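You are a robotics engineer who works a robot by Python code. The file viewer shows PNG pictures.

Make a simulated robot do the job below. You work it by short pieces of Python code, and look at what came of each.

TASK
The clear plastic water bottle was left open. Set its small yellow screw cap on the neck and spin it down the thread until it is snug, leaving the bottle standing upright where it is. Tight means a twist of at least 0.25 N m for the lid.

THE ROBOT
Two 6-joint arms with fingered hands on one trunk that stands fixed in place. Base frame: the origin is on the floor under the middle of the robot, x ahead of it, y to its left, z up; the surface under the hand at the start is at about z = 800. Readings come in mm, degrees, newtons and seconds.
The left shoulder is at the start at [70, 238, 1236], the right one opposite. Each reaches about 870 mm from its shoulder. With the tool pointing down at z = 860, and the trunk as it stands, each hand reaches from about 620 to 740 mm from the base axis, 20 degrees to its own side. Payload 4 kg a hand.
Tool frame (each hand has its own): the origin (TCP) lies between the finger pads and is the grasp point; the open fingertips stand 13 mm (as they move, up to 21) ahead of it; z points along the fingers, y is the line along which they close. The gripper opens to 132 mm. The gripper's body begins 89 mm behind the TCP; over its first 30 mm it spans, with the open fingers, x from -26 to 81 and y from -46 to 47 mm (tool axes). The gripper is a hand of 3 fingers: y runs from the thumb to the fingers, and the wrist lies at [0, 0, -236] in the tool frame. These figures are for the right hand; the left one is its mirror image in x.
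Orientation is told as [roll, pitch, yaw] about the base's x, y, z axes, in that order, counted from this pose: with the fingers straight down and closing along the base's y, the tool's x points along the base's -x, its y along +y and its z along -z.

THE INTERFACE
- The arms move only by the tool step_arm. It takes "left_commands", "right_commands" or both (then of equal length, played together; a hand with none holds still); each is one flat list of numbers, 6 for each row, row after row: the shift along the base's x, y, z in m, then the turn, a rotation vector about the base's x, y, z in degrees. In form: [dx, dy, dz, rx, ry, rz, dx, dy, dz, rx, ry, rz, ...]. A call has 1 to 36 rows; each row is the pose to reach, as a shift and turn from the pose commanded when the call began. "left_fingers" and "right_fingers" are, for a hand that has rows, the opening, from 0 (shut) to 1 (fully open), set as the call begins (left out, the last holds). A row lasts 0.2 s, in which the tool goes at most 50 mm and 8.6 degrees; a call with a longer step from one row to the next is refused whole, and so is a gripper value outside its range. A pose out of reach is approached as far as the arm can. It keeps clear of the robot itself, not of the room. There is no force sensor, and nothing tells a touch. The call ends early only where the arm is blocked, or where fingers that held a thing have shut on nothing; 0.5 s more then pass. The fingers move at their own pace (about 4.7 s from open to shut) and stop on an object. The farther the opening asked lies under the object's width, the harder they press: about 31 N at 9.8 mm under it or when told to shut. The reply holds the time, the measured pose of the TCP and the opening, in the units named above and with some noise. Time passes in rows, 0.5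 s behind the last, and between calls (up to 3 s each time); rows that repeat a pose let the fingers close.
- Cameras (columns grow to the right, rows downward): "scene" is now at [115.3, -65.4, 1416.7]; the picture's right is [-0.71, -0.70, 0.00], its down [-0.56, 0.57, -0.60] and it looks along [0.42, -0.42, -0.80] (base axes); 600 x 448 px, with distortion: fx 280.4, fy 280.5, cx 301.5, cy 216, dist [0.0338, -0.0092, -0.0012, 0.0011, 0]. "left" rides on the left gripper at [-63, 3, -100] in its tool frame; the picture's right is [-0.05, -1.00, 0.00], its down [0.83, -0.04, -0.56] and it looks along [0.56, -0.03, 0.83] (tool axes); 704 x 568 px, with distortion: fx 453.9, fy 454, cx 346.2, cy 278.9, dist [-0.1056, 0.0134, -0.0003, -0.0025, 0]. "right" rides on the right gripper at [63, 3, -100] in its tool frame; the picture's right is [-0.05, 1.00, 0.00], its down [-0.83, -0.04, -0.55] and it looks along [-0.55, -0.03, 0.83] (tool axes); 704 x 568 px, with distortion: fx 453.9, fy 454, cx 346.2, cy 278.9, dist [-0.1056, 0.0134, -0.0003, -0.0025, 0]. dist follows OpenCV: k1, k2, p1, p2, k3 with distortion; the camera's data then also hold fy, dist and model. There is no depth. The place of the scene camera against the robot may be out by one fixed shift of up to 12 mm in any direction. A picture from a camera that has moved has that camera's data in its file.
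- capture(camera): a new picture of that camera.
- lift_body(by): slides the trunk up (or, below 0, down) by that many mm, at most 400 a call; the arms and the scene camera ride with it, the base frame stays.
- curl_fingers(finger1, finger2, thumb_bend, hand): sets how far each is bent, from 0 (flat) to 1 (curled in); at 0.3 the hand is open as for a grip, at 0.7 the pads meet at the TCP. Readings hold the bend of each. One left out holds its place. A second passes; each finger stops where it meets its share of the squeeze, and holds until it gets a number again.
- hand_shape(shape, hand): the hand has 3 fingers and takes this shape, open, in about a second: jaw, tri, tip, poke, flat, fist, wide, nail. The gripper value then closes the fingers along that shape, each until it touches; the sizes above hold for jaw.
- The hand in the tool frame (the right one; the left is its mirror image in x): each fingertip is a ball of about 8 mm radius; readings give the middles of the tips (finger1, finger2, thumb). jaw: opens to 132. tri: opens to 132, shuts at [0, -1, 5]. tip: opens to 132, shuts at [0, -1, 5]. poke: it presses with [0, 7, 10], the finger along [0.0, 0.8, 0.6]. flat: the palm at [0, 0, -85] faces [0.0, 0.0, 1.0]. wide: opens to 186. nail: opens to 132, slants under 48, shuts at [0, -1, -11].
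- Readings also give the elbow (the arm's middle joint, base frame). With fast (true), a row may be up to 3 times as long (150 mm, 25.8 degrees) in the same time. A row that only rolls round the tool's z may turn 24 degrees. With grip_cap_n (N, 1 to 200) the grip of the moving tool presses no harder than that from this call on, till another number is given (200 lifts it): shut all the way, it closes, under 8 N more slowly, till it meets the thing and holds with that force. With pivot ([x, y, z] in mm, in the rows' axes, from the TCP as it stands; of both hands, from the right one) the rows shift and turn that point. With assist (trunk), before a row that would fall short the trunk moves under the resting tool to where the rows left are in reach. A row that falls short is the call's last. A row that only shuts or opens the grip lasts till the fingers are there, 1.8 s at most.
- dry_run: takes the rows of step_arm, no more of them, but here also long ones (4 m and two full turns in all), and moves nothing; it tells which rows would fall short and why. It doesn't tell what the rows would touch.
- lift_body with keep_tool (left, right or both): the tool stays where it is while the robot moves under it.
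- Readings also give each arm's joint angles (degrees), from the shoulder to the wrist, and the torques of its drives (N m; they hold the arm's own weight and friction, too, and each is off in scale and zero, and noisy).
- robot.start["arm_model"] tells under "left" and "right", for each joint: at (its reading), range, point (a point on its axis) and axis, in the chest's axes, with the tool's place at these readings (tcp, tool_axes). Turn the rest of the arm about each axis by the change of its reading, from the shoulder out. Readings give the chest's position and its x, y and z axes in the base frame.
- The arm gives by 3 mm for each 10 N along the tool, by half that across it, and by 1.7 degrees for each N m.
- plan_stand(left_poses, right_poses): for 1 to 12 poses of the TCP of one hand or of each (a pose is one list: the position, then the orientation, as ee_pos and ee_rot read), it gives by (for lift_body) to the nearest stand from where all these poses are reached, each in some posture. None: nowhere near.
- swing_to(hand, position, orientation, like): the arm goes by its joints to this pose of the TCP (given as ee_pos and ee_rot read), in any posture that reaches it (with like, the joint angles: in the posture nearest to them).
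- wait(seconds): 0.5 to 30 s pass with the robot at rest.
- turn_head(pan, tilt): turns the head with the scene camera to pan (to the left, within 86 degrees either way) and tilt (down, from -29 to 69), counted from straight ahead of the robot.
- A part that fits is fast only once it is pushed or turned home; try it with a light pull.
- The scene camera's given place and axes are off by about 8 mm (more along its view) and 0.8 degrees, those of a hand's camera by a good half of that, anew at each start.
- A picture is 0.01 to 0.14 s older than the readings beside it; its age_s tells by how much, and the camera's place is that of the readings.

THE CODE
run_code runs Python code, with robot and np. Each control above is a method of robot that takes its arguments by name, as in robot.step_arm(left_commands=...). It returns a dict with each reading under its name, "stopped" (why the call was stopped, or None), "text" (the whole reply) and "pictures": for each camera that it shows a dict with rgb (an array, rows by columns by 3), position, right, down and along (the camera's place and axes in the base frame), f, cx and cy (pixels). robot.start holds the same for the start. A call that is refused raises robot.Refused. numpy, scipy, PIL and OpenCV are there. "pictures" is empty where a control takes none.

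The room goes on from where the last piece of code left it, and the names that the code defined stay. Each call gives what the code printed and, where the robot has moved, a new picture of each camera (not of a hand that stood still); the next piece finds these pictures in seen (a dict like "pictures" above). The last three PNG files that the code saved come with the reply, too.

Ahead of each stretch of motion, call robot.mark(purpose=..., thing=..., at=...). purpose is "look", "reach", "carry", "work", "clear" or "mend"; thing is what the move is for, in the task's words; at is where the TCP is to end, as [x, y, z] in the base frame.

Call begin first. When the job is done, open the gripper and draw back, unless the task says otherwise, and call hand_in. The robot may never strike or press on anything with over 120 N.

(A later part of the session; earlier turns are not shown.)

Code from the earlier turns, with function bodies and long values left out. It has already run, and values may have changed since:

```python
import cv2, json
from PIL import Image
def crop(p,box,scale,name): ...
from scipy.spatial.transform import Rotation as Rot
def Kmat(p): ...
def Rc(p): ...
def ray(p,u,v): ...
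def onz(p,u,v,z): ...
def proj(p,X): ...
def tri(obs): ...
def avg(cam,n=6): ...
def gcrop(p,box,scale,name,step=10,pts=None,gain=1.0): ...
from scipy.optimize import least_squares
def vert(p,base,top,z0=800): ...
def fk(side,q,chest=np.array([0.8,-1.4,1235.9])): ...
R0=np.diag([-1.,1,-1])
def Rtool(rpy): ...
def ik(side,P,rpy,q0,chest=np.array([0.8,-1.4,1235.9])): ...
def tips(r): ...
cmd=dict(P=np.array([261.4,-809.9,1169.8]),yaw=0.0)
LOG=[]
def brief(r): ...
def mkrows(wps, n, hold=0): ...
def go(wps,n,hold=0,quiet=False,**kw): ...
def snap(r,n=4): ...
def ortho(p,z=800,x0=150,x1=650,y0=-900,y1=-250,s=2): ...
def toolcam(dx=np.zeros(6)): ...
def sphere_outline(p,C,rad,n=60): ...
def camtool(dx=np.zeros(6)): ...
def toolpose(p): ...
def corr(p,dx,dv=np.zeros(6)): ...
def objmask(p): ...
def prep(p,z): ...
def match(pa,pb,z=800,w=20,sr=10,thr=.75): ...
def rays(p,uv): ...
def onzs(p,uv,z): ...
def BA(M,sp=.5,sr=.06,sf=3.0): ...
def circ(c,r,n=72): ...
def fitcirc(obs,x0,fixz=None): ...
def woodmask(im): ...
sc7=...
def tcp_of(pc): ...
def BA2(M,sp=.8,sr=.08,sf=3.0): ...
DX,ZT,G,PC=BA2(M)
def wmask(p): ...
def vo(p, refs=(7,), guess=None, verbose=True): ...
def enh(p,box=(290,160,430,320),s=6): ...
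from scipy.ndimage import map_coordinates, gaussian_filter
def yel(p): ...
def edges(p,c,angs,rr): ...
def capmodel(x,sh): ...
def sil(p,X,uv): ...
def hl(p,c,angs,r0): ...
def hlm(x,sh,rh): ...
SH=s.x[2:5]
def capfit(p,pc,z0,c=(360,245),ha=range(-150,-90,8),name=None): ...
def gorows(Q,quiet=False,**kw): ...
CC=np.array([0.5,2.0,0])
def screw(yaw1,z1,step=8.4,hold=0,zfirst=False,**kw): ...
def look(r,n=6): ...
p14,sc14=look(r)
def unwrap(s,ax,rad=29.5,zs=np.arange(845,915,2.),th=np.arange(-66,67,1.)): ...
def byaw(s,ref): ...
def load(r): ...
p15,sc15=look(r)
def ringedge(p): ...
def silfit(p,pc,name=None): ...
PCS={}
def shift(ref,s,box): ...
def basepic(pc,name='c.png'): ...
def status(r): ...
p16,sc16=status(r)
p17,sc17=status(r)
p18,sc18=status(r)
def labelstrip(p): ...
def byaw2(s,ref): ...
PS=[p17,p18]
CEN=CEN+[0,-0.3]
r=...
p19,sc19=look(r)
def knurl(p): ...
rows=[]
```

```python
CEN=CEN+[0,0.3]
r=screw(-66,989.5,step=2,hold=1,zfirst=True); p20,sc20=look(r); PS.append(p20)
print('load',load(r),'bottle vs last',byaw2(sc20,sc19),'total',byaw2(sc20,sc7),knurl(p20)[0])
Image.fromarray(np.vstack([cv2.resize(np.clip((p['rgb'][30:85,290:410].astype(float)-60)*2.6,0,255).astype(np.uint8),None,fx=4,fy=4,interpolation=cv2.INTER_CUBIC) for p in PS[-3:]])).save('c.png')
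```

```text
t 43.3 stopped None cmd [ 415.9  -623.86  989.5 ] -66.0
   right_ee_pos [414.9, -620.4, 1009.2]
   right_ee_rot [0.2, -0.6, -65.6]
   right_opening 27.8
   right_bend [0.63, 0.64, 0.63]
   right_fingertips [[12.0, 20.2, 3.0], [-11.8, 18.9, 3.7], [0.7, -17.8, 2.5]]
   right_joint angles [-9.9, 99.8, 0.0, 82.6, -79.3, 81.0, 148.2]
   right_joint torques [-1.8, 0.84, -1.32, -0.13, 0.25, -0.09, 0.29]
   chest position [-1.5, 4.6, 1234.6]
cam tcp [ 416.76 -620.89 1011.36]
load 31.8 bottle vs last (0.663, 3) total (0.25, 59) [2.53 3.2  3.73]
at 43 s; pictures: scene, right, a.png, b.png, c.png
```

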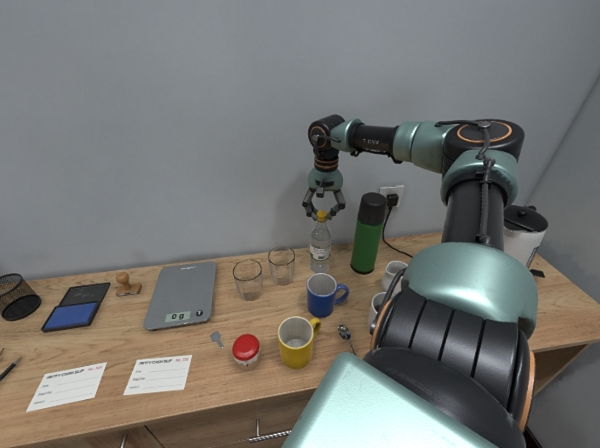

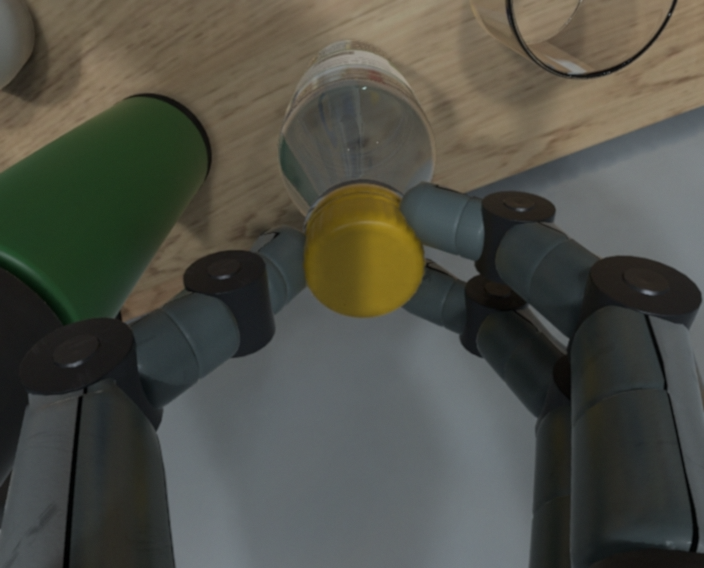

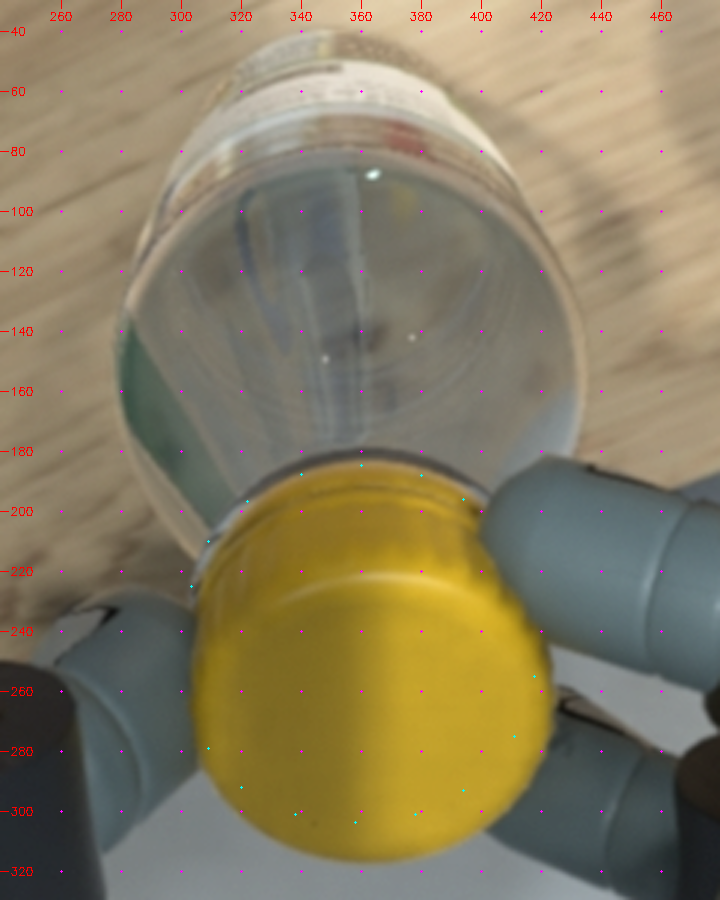

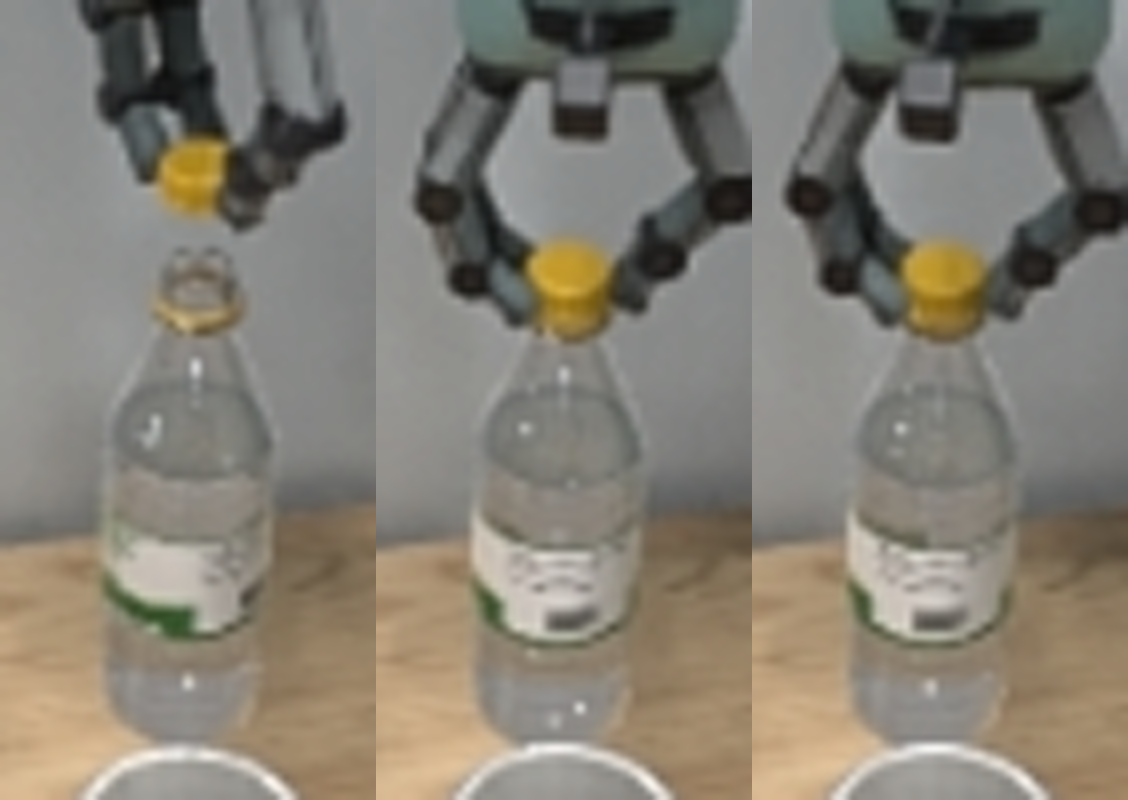

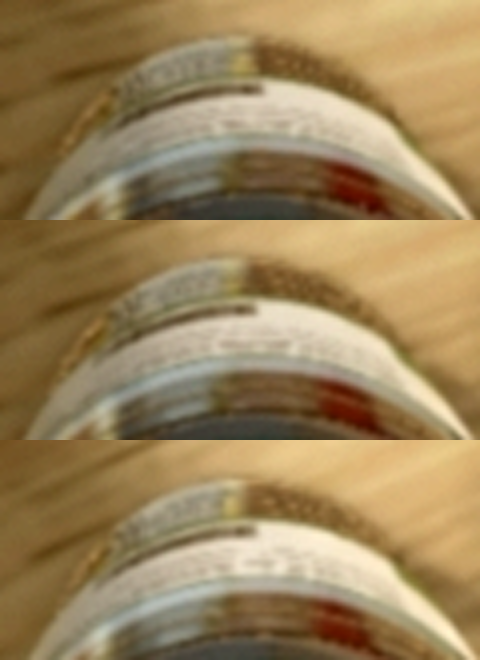

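```python
def unroll(pc,cx,cy,rad=30.3,th=np.arange(20,260,.25),zz=np.arange(915,835,-.5)):
    T,Z=np.meshgrid(np.radians(th),zz); X=np.c_[cx+rad*np.cos(T.ravel()),cy+rad*np.sin(T.ravel()),Z.ravel()]
    uv=proj(pc,X); vis=((pc['position'][:2]-X[:,:2])*np.c_[np.cos(T.ravel()),np.sin(T.ravel())]).sum(1)>0
    g=np.stack([map_coordinates(pc['rgb'][...,c].astype(float),[uv[:,1],uv[:,0]],order=3)*vis for c in range(3)],-1).reshape(T.shape+(3,))
    g=np.clip((g-55)*2.4,0,255).astype(np.uint8).copy()
    for a in range(30,260,10): cv2.line(g,(int((a-20)*4),0),(int((a-20)*4),6),(255,0,0),1); cv2.putText(g,str(a),(int((a-20)*4)-10,16),0,.35,(255,0,0),1)
    return g
ims=[unroll(PC[1],417.4,-622.6),unroll(PC[2],417.4,-622.6)]
for n,p in [('15',p15),('16',p16),('17',p17),('18',p18),('19',p19),('20',p20)]:
    pc=vo(p,(0,1,2,7),verbose=False); PCS[n]=pc; RE=edges(p,(359,231),range(-135,-55,8),lambda a:52); f=least_squares(lambda y:np.linalg.norm(onzs(pc,RE,G[2])[:,:2]-y,axis=1)-15.95,G[:2])
    P,R=tcp_of(pc); print(n,f.x,P,Rot.from_matrix(R@R0).as_euler('xyz',degrees=True)); ims.append(unroll(pc,*f.x))
Image.fromarray(np.vstack(ims)).save('a.png')
Image.fromarray(np.vstack([np.hstack([cv2.resize(np.clip(q['rgb'][236:268,306:336]*1.5,0,255).astype(np.uint8),None,fx=10,fy=10,interpolation=cv2.INTER_CUBIC) for q in L]) for L in [(sc7,sc14,sc15,sc16),(sc17,sc18,sc19,sc20)]])).save('b.png')
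```

```text
15 [ 416.24 -621.77] [ 418.23 -623.49 1016.13] [-0.15 -0.11 15.47]
16 [ 415.3  -621.27] [ 416.25 -623.62 1015.08] [ -0.17  -0.2  -14.87]
17 [ 416.98 -619.1 ] [ 416.01 -622.46 1013.66] [  0.2   -0.43 -44.52]
18 [ 416.16 -618.85] [ 415.1  -622.25 1011.84] [  0.12  -0.97 -47.64]
19 [ 416.7  -618.06] [ 414.85 -621.49 1011.13] [  0.43  -0.86 -59.48]
20 [ 417.63 -617.98] [ 415.51 -621.28 1010.05] [  0.13  -0.7  -65.56]
at 43 s; pictures: a.png, b.png
```

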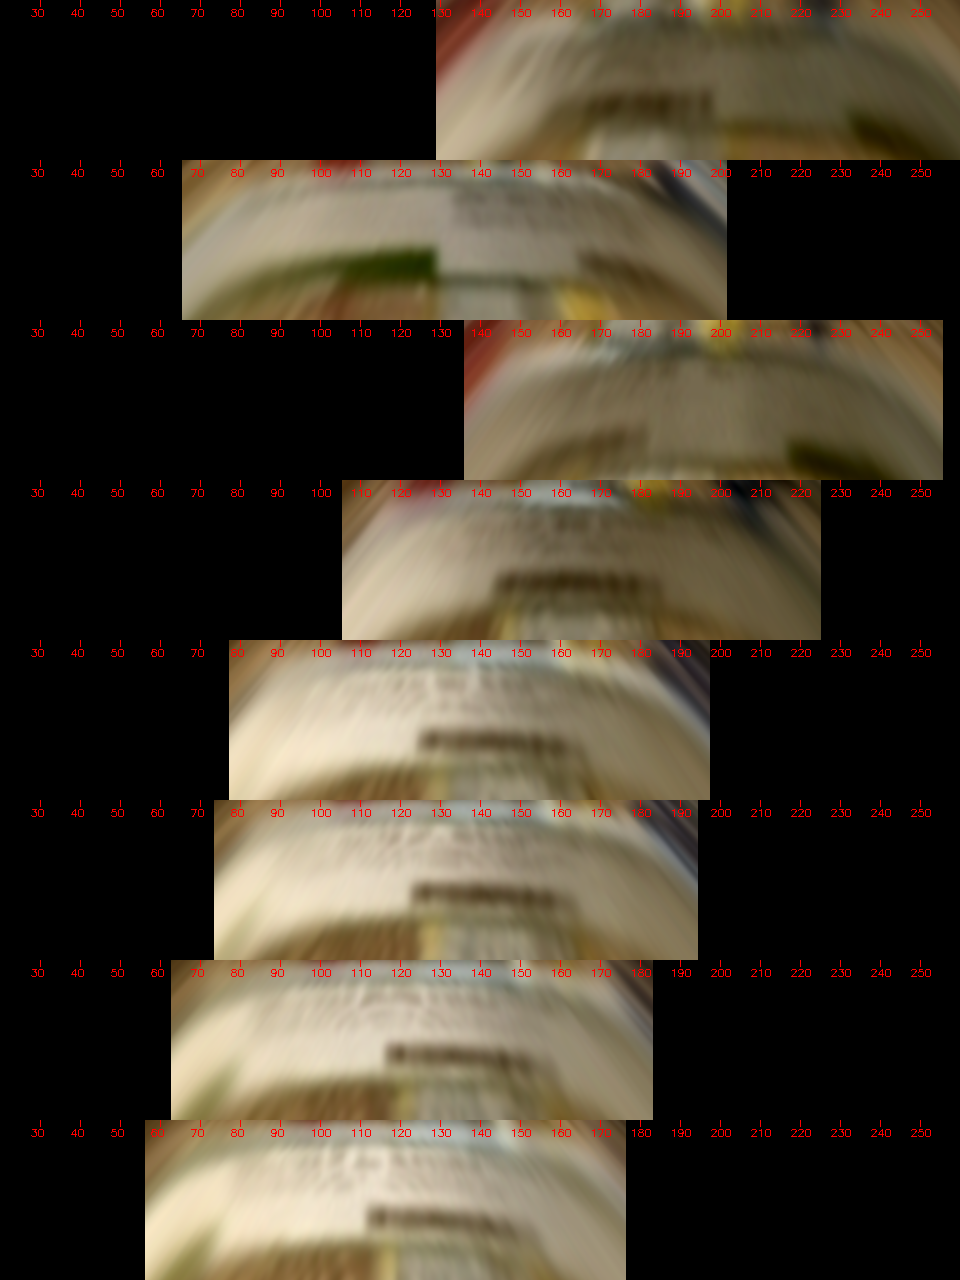

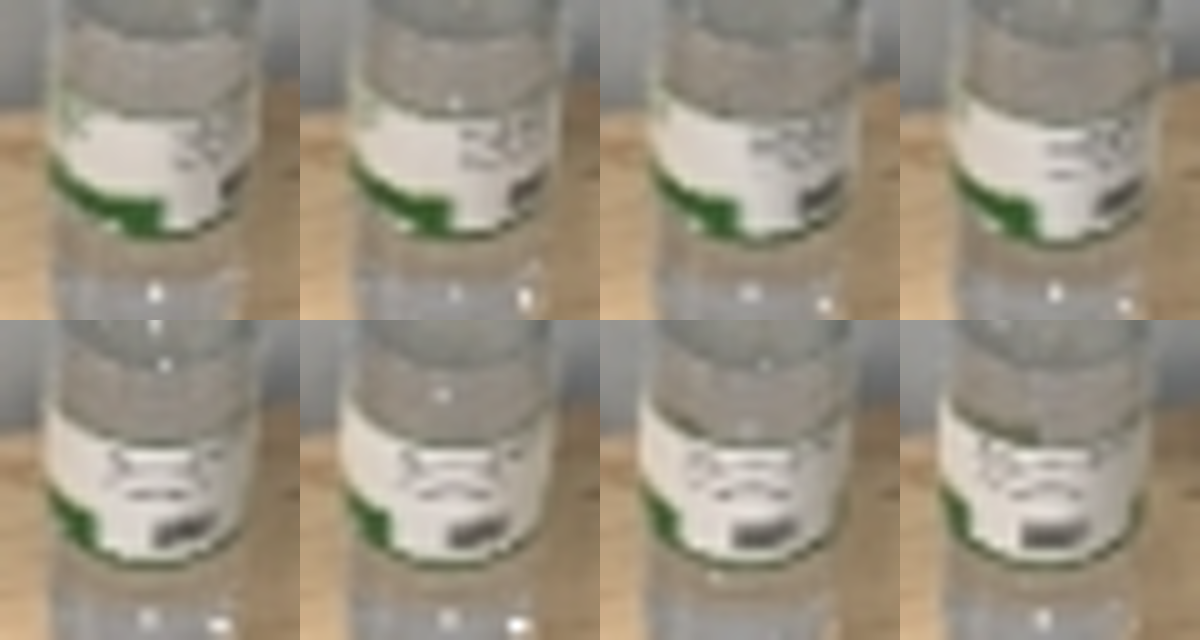

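```python
T=[]
for i in range(4):
    w=robot.wait(seconds=0.5); T.append(w['right_joint torques']); print(w['t'],w['right_ee_pos'],w['right_ee_rot'],w['right_opening'],w['right_joint torques'])
print(np.mean(T,0))
print([l['right_joint torques'][6] for _,_,l in LOG]); print(np.std([l['left_joint torques'][6] for _,_,l in LOG]))
p21=avg('right',6); print(knurl(p21)[0])
```

```text
43.8 [414.9, -620.5, 1009.2] [0.2, -0.6, -65.6] 27.8 [-2.31, 0.9, -1.23, 0.47, 0.22, -0.14, 0.33]
44.3 [414.9, -620.5, 1009.2] [0.2, -0.6, -65.6] 27.8 [-2.65, 1.6, -0.88, 0.01, 0.15, -0.13, 0.32]
44.8 [414.9, -620.5, 1009.2] [0.2, -0.6, -65.6] 27.8 [-1.91, 1.27, -1.43, -0.27, 0.14, -0.2, 0.33]
45.3 [414.9, -620.5, 1009.2] [0.2, -0.6, -65.6] 27.8 [-2.78, 1.95, -1.09, 0.17, 0.23, -0.16, 0.22]
[-2.41  1.43 -1.16  0.1   0.18 -0.16  0.3 ]
[0.03, 0.03, 0.01, 0.1, -0.05, 0.0, -0.05, 0.04, 0.11, 0.15, 0.03, -0.01, -0.06, 0.06, 0.08, 0.12, 0.25, 0.22, 0.3, 0.33, 0.43, 0.29]
0.030748244591432296
[2.51 3.24 3.75]
at 45 s; pictures: scene
```

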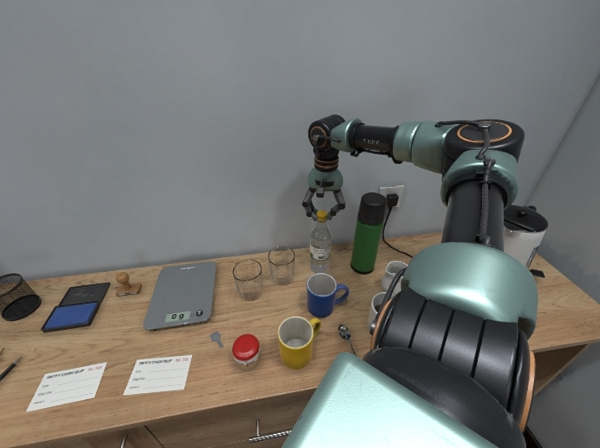

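```python
def gocen(L,**kw):
    global CEN
    r=gorows([np.r_[np.array(c)-(Rtool([0,0,y])@CC)[:2],z,y] for c,z,y in L],**kw); CEN=np.array(L[-1][0]); return r
def meas(r,name):
    p=snap(r,8); pc=vo(p,(0,1,2,7),verbose=False); PCS[name]=pc; RE=edges(p,(359,230),range(-135,-55,8),lambda a:52); f=least_squares(lambda y:np.linalg.norm(onzs(pc,RE,G[2])[:,:2]-y,axis=1)-15.95,G[:2])
    P,R=tcp_of(pc); t=r['right_joint torques']; c,g=knurl(p)
    print(name,'ring',f.x,'tcp',P,Rot.from_matrix(R@R0).as_euler('xyz',degrees=True),'cap in tool',c,'load',load(r),'Fxy',round(-(t[5]+.18)/.23,1),round((t[4]-.22)/.23,1),'tau7',t[6])
    u=unroll(pc,*f.x); cv2.putText(u,name,(5,60),0,.8,(255,255,0),2); UN[name]=u; KN[name]=np.clip(128+(g/gaussian_filter(g,(0,25))-1)*2500,0,255).astype(np.uint8); return p,pc
UN={'20':ims[-1],'1':ims[0],'2':ims[1]};KN={}
g=knurl(p21)[1]; KN['20']=np.clip(128+(g/gaussian_filter(g,(0,25))-1)*2500,0,255).astype(np.uint8)
robot.mark(purpose="mend",thing="water bottle",at=[416,-621,1015])
C0=CEN.copy();C1=CEN+[1.2,2.0]
r=gocen([(C0+(C1-C0)*u,989.5+(1010.5-989.5)*u,-66+3*u) for u in (.1,.3,.55,.8,.95,1,1)])
p22,pc=meas(r,'22')
r=screw(-45,1011,step=4)
p23,pc=meas(r,'23'); basepic(pc)
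Image.fromarray(np.vstack([UN[k] for k in ('20','22','23')])).save('a.png')
Image.fromarray(cv2.resize(np.vstack([KN[k] for k in ('20','22','23')]),None,fx=2,fy=1)).save('b.png')
```

```text
t 47.0 stopped None cmd [ 417.17 -621.95 1010.5 ] -63.0
   right_ee_pos [415.1, -621.0, 1012.1]
   right_ee_rot [0.3, 0.1, -63.1]
   right_opening 26.7
   right_bend [0.63, 0.63, 0.63]
   right_fingertips [[11.7, 21.3, 3.7], [-11.8, 19.7, 3.8], [0.0, -16.6, 2.1]]
   right_joint angles [-7.0, 98.4, 0.0, 83.0, -80.7, 83.8, 146.1]
   right_joint torques [7.91, 13.85, -0.91, -0.96, 0.16, -0.27, 0.04]
   chest position [1.4, -0.3, 1235.8]
22 ring [ 418.1  -618.74] tcp [ 415.89 -622.36 1013.04] [  0.25   0.01 -63.05] cap in tool [2.74 3.42 6.32] load 0.9 Fxy 0.4 -0.3 tau7 0.04
t 48.5 stopped None cmd [ 417.66 -622.36 1011.  ] -45.0
   right_ee_pos [416.9, -622.5, 1012.4]
   right_ee_rot [0.1, -0.1, -45.1]
   right_opening 26.7
   right_bend [0.63, 0.63, 0.63]
   right_fingertips [[11.7, 21.3, 3.7], [-12.4, 17.8, 3.8], [0.0, -16.6, 2.1]]
   right_joint angles [-8.0, 99.3, 0.0, 82.9, -79.8, 83.0, 128.1]
   right_joint torques [8.85, 12.28, -1.34, -1.51, 0.18, 0.09, -0.01]
   chest position [1.4, -0.9, 1235.2]
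23 ring [ 417.78 -619.31] tcp [ 416.71 -623.3  1013.33] [  0.11  -0.08 -45.1 ] cap in tool [2.66 3.41 6.4 ] load 1.6 Fxy -1.2 -0.2 tau7 -0.01
at 49 s; pictures: scene, right, left, c.png, a.png, b.png
```

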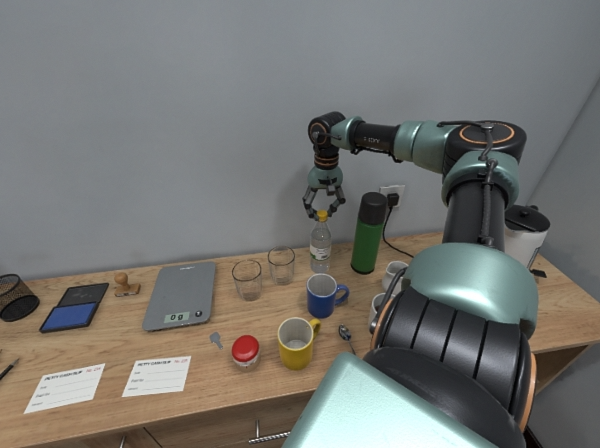

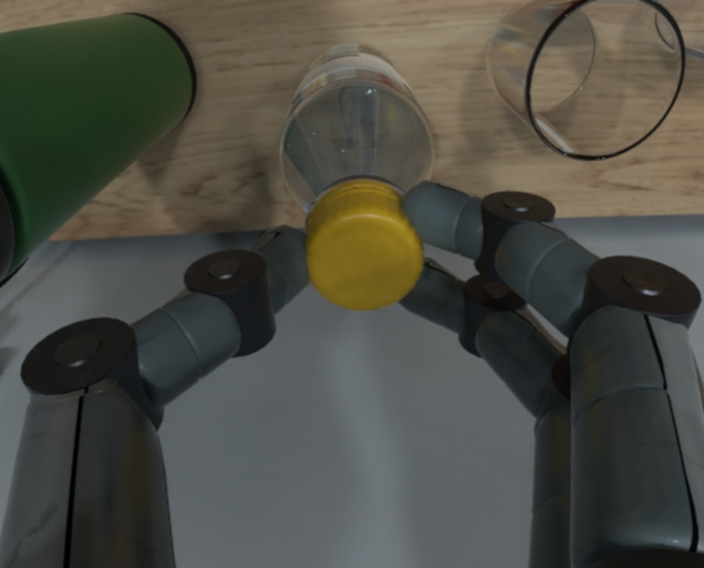

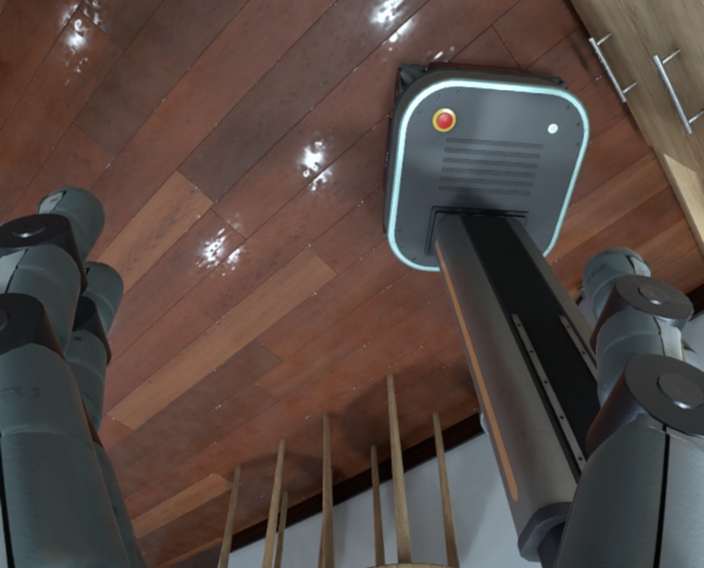

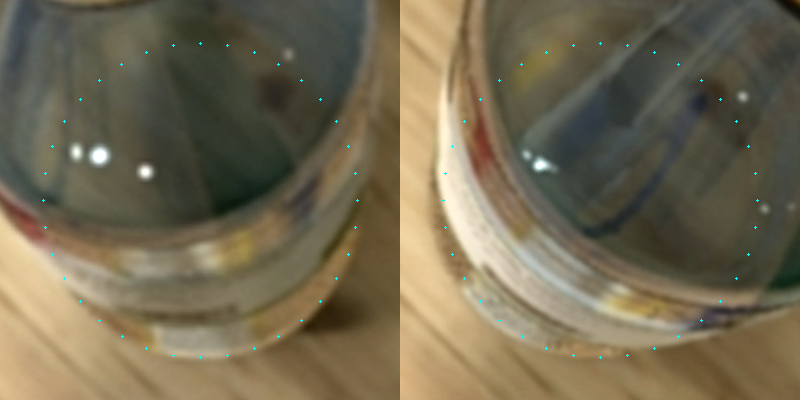

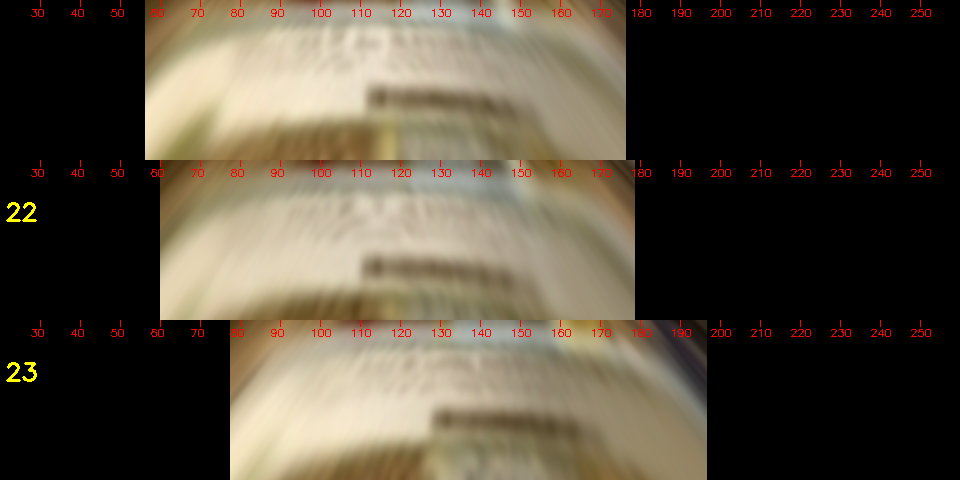

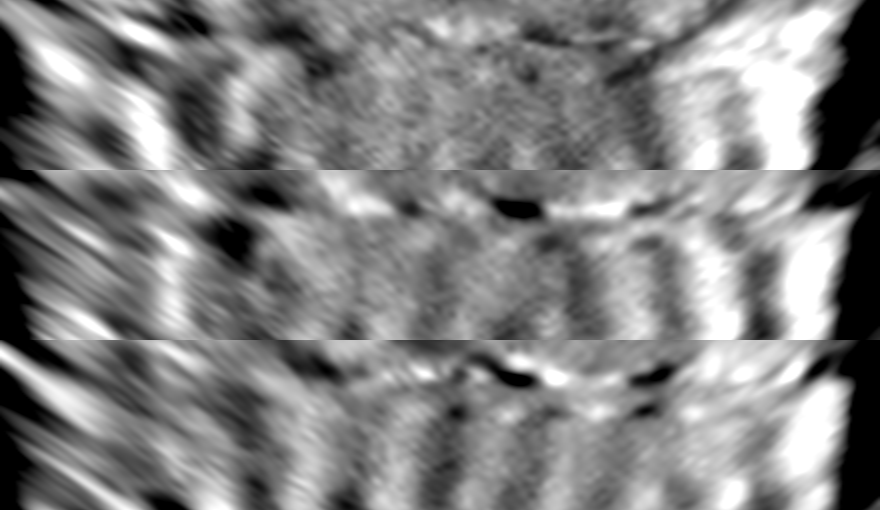

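```python
CC=np.array([0.5,3.2,0]); CEN=(cmd['P']+Rtool([0,0,cmd['yaw']])@CC)[:2]+[0.4,0]
r=screw(-3,1011.2,step=7)
p24,pc=meas(r,'24')
robot.mark(purpose="reach",thing="yellow screw cap",at=[418,-622,1024])
CC=np.array([0.5,2.3,0])
r=gocen([(CEN,z,-3) for z in (1011.2,1011.2,1011.2,1011.2,1013.5,1018,1021.7,1022)],right_fingers=0.27)
p25=snap(r,8); pc=vo(p25,(0,1,2,7)); basepic(pc)
pts=np.vstack([proj(pc,circ([418,-619.3,G[2]],15.95)),proj(pc,circ([418,-619.3,1019],14.5))])
gcrop(p25,(240,120,480,330),4,'a.png',step=10,gain=1.8,pts=pts)
Image.fromarray(np.vstack([UN[k] for k in ('1','23','24')])).save('b.png')
```

```text
t 50.1 stopped None cmd [ 420.3  -622.97 1011.2 ] -3.0
   right_ee_pos [419.4, -622.3, 1012.7]
   right_ee_rot [-0.2, -0.1, -2.8]
   right_opening 25.9
   right_bend [0.63, 0.64, 0.63]
   right_fingertips [[11.7, 21.3, 3.7], [-12.4, 17.8, 3.8], [-0.3, -17.5, 3.2]]
   right_joint angles [-11.4, 102.2, 0.0, 82.2, -76.5, 80.3, 85.0]
   right_joint torques [8.1, 13.3, -0.91, -1.81, 0.17, -0.18, -0.02]
   chest position [1.5, -0.6, 1235.2]
24 ring [ 417.87 -619.07] tcp [ 419.74 -622.53 1013.66] [-0.12  0.02 -2.71] cap in tool [2.67 3.12 6.6 ] load 1.3 Fxy -0.0 -0.2 tau7 -0.02
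t 52.5 stopped None cmd [ 420.35 -622.07 1022.  ] -3.0
   right_ee_pos [419.5, -621.7, 1022.8]
   right_ee_rot [-0.2, -0.1, -2.8]
   right_opening 35.7
   right_bend [0.6, 0.6, 0.59]
   right_fingertips [[12.1, 24.8, 5.9], [-12.1, 25.7, 5.0], [-0.4, -27.5, 4.6]]
   right_joint angles [-10.1, 102.6, 0.0, 82.5, -76.4, 81.5, 85.5]
   right_joint torques [8.42, 12.85, -1.23, -2.37, 0.3, -0.29, -0.02]
   chest position [3.0, -0.5, 1234.7]
VO n 193 tcp [ 420.1  -620.8  1023.98] rpy [-0.26 -0.08 -2.85] cap bottom [ 419.77 -618.55 1012.18]
at 53 s; pictures: scene, right, c.png, a.png, b.png
```

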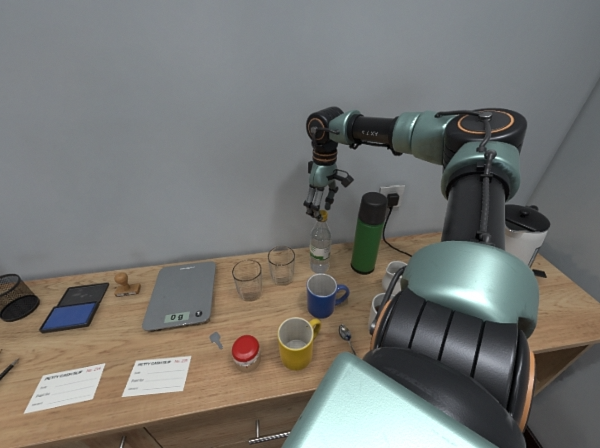

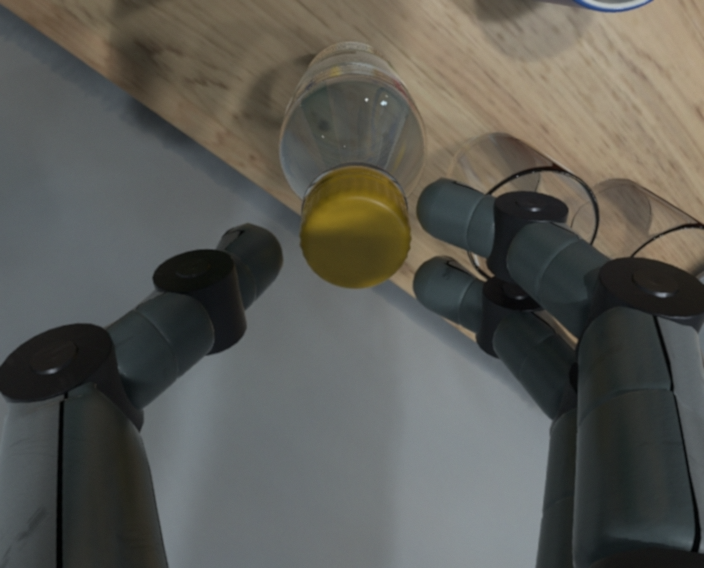

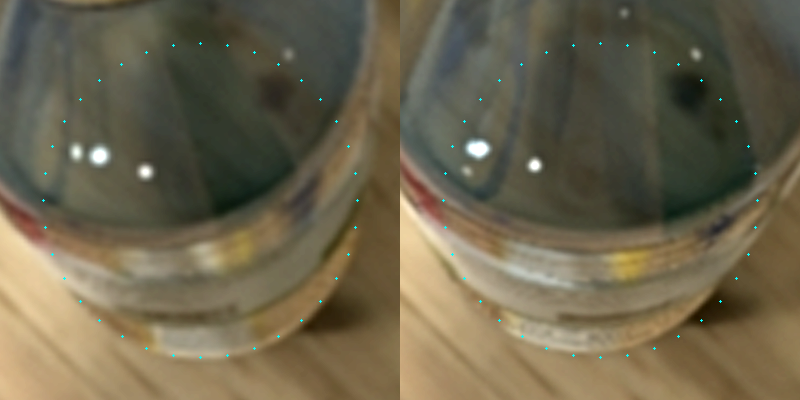

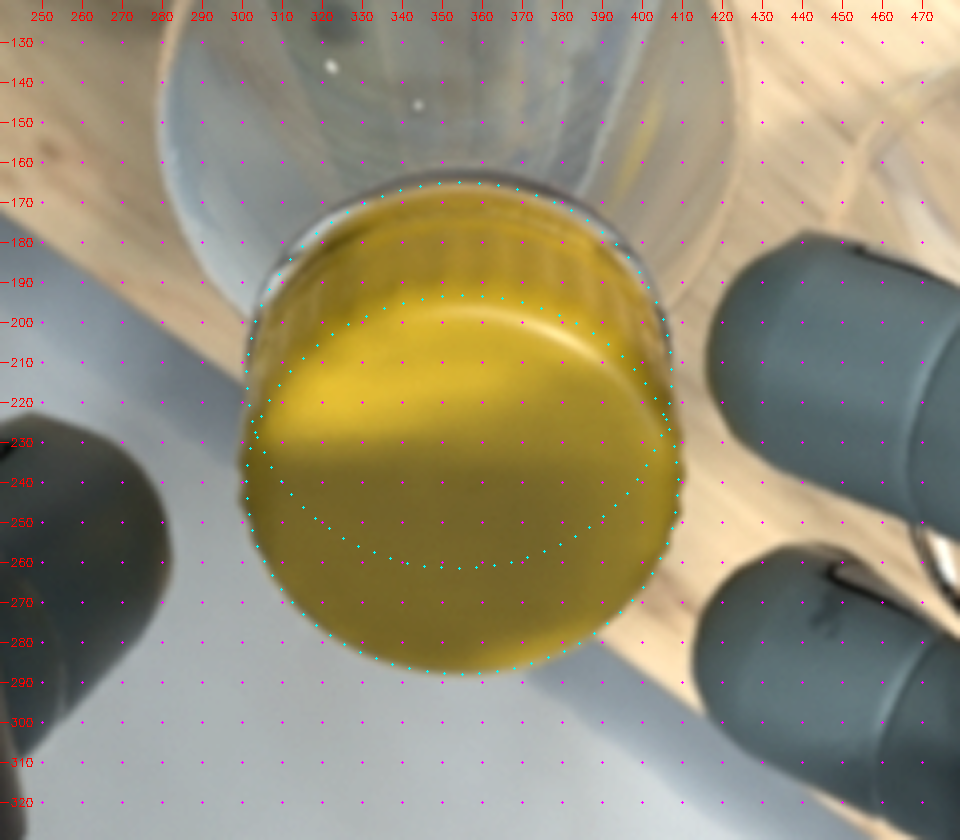

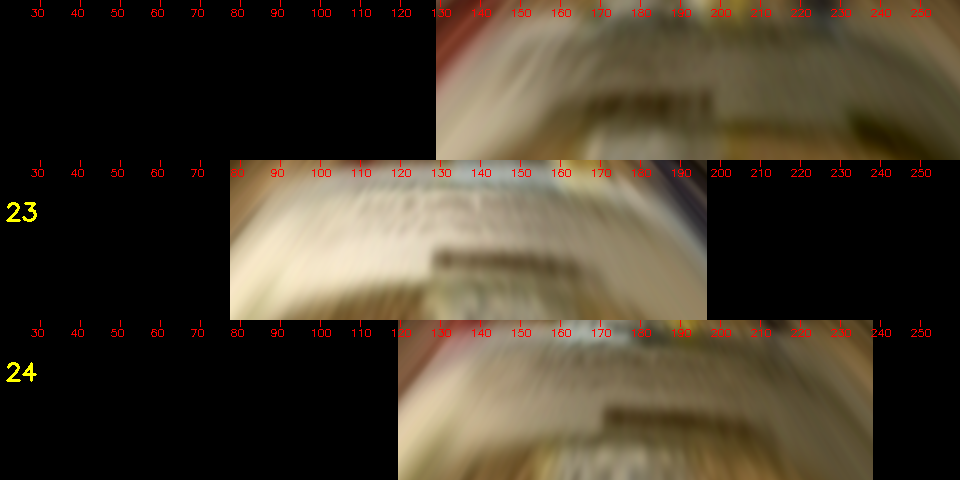

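```python
def meas(r,name):
    p=snap(r,8); pc=vo(p,(0,1,2,7),verbose=False); PCS[name]=pc; P,R=tcp_of(pc)
    c0=(P+R@[1.6,2.6,0])[:2]
    for it in range(2):
        a=np.arctan2(*(pc['position'][:2]-c0)[::-1]); top=proj(pc,np.r_[c0+15.95*np.array([np.cos(a),np.sin(a)]),G[2]])[0]
        RE=edges(p,(top[0]-1.5,top[1]+52),range(-135,-50,8),lambda a:52); c0=least_squares(lambda y:np.linalg.norm(onzs(pc,RE,G[2])[:,:2]-y,axis=1)-15.95,c0).x
    t=r['right_joint torques']
    print(name,'ring',c0,'tcp',P,Rot.from_matrix(R@R0).as_euler('xyz',degrees=True),'ring in tool',(R.T@(np.r_[c0,P[2]]-P))[:2],'load',load(r),'Fxy',round(-(t[5]+.18)/.23,1),round((t[4]-.22)/.23,1),'tau7',t[6])
    u=unroll(pc,*c0); cv2.putText(u,name,(5,60),0,.8,(255,255,0),2)
    T,Z=np.meshgrid(np.radians(np.arange(20,260,.25)),np.arange(1020,1002,-.2)); uv=proj(pc,np.c_[c0[0]+15.3*np.cos(T.ravel()),c0[1]+15.3*np.sin(T.ravel()),Z.ravel()])
    g=map_coordinates(p['rgb'][...,:2].mean(2),[uv[:,1],uv[:,0]],order=3).reshape(T.shape); k=np.clip(128+(g/gaussian_filter(g,(0,25))-1)*2500,0,255)*(np.cos(T-a)>.6)
    UN[name]=np.vstack([np.repeat(k[...,None],3,2).astype(np.uint8),u]); return p,pc
p25,pc=meas(r,'25')
robot.mark(purpose="work",thing="yellow screw cap",at=[418,-622,1019])
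CEN=CEN+[-0.7,-0.6]
r=gocen([(CEN,1023.2,-3)]*5,right_fingers=0.0)
p26,pc=meas(r,'26')
gcrop(p26,(240,120,480,330),4,'a.png',step=10,gain=1.8)
Image.fromarray(np.vstack([UN[k] for k in ('25','26')])).save('b.png')
```

```text
25 ring [ 418.23 -619.11] tcp [ 420.1  -620.78 1023.96] [-0.27 -0.08 -2.85] ring in tool [1.94 1.58] load 1.4 Fxy 0.5 0.3 tau7 -0.02
t 53.8 stopped None cmd [ 419.65 -622.67 1023.2 ] -3.0
   right_ee_pos [418.5, -621.5, 1025.0]
   right_ee_rot [-0.2, -0.1, -2.8]
   right_opening 21.6
   right_bend [0.63, 0.63, 0.64]
   right_fingertips [[11.9, 19.4, 5.3], [-12.5, 19.6, 4.4], [-0.1, -18.8, 3.5]]
   right_joint angles [-8.8, 101.8, 0.0, 82.7, -77.4, 82.7, 85.7]
   right_joint torques [8.06, 12.69, -1.41, -1.91, 0.34, -0.16, 0.05]
   chest position [2.9, -0.3, 1234.7]
26 ring [ 418.46 -619.08] tcp [ 418.88 -620.84 1026.38] [-0.29 -0.04 -2.85] ring in tool [0.51 1.73] load 2.2 Fxy -0.1 0.5 tau7 0.05
at 54 s; pictures: scene, right, a.png, b.png
```

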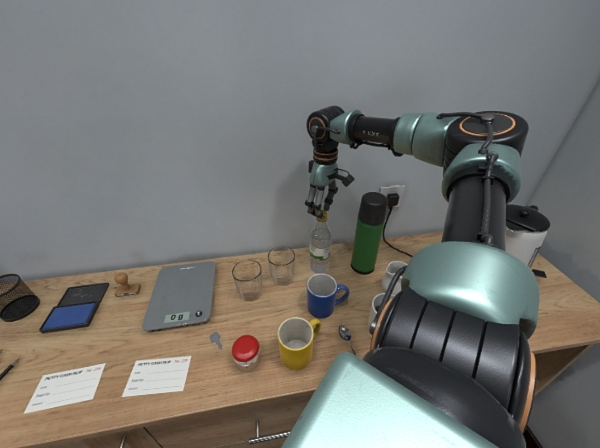

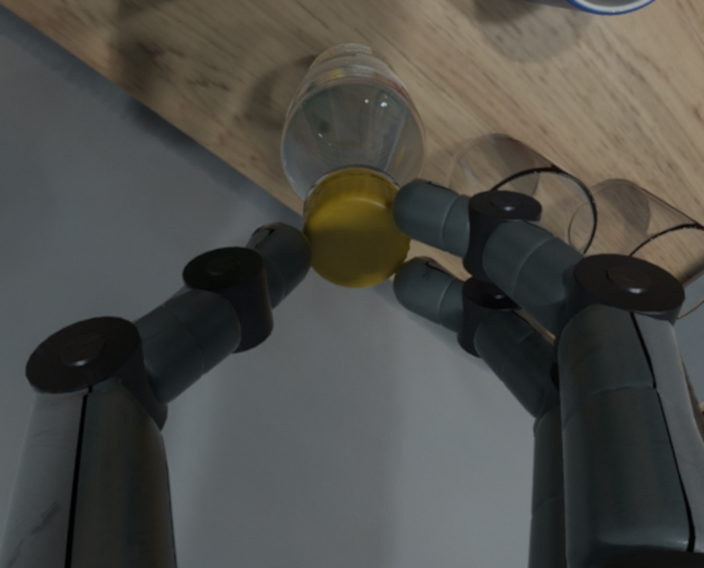

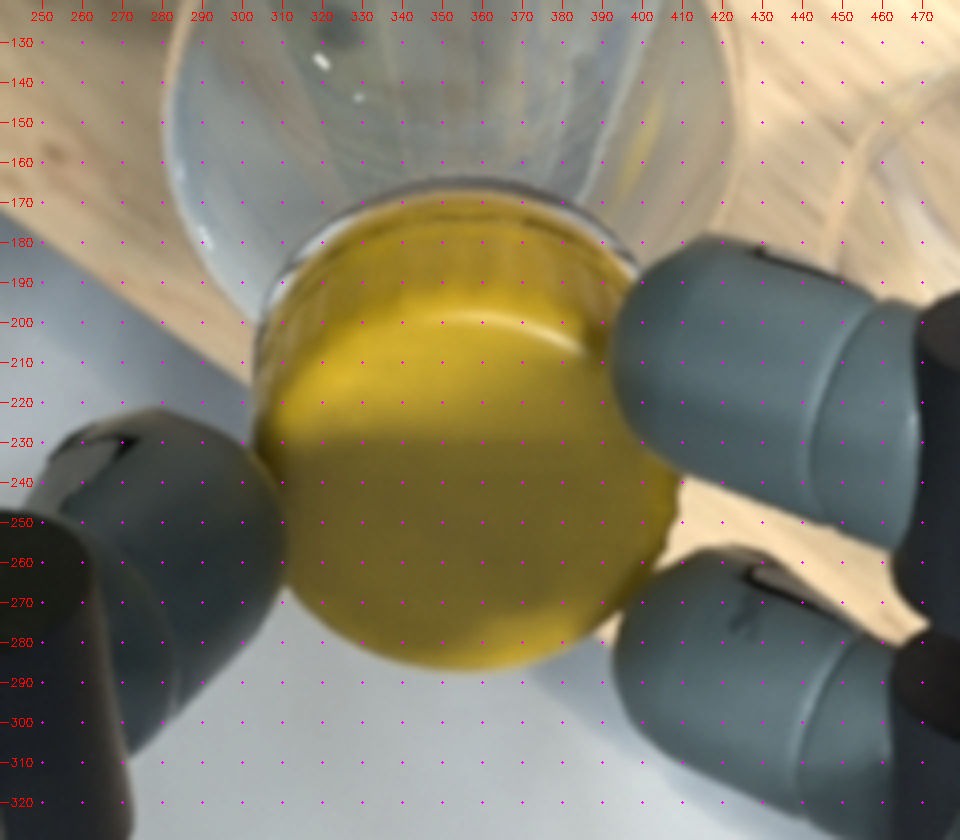

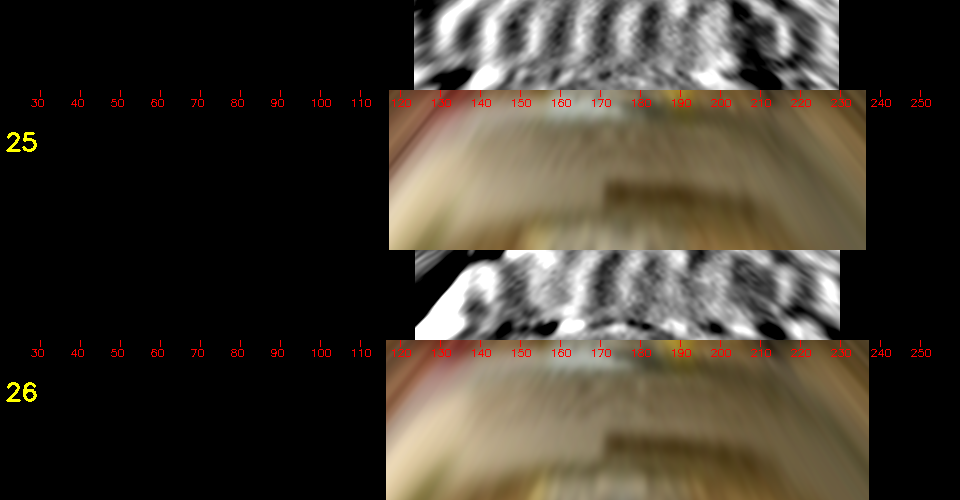

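```python
CB=CEN.copy()
def cenN(N): return CB+np.array([-0.015,-0.055])*N
r=gocen([(cenN(N),z,-3) for N,z in [(2,1021.5),(6,1018),(11,1014),(16,1010),(18,1008)]])
p27,pc=meas(r,'27')
if r['right_ee_pos'][2]>1016:
    r=gocen([(cenN(N),z,-3) for N,z in [(21,1005.5),(26,1001.5),(31,997.5),(33,996)]])
    p27,pc=meas(r,'28')
gcrop(p27,(240,120,480,330),4,'a.png',step=10,gain=1.8); basepic(pc)
Image.fromarray(np.vstack([UN[k] for k in ('25','27','28') if k in UN])).save('b.png')
```

```text
t 55.3 stopped None cmd [ 419.38 -623.66 1008.  ] -3.0
   right_ee_pos [418.3, -622.5, 1019.0]
   right_ee_rot [-0.6, -0.4, -2.9]
   right_opening 22.9
   right_bend [0.63, 0.63, 0.63]
   right_fingertips [[11.9, 19.4, 5.3], [-11.5, 19.4, 4.6], [0.1, -19.9, 3.8]]
   right_joint angles [-8.6, 100.5, 0.0, 82.8, -79.0, 82.3, 85.8]
   right_joint torques [2.6, 6.22, -0.79, -0.5, 0.34, 0.31, 0.05]
   chest position [-0.5, 2.3, 1234.1]
27 ring [ 417.59 -619.05] tcp [ 417.45 -620.85 1020.18] [-0.61 -0.45 -2.84] ring in tool [-0.05  1.8 ] load 18.5 Fxy -2.1 0.5 tau7 0.05
t 56.6 stopped None cmd [ 419.16 -624.48  996.  ] -3.0
   right_ee_pos [417.8, -621.9, 1014.4]
   right_ee_rot [-0.6, -0.6, -2.8]
   right_opening 25.7
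   right_bend [0.64, 0.64, 0.63]
   right_fingertips [[12.4, 19.0, 4.3], [-12.2, 19.9, 4.4], [0.0, -20.0, 3.4]]
   right_joint angles [-10.1, 100.7, 0.0, 82.5, -78.5, 80.8, 85.4]
   right_joint torques [-1.43, 2.84, -0.79, 0.28, 0.24, 0.51, 0.03]
   chest position [-0.2, 4.5, 1235.3]
28 ring [ 417.43 -619.2 ] tcp [ 417.79 -621.28 1014.38] [-0.62 -0.59 -2.79] ring in tool [0.46 2.05] load 28.7 Fxy -3.0 0.1 tau7 0.03
at 57 s; pictures: scene, right, left, a.png, c.png, b.png
```

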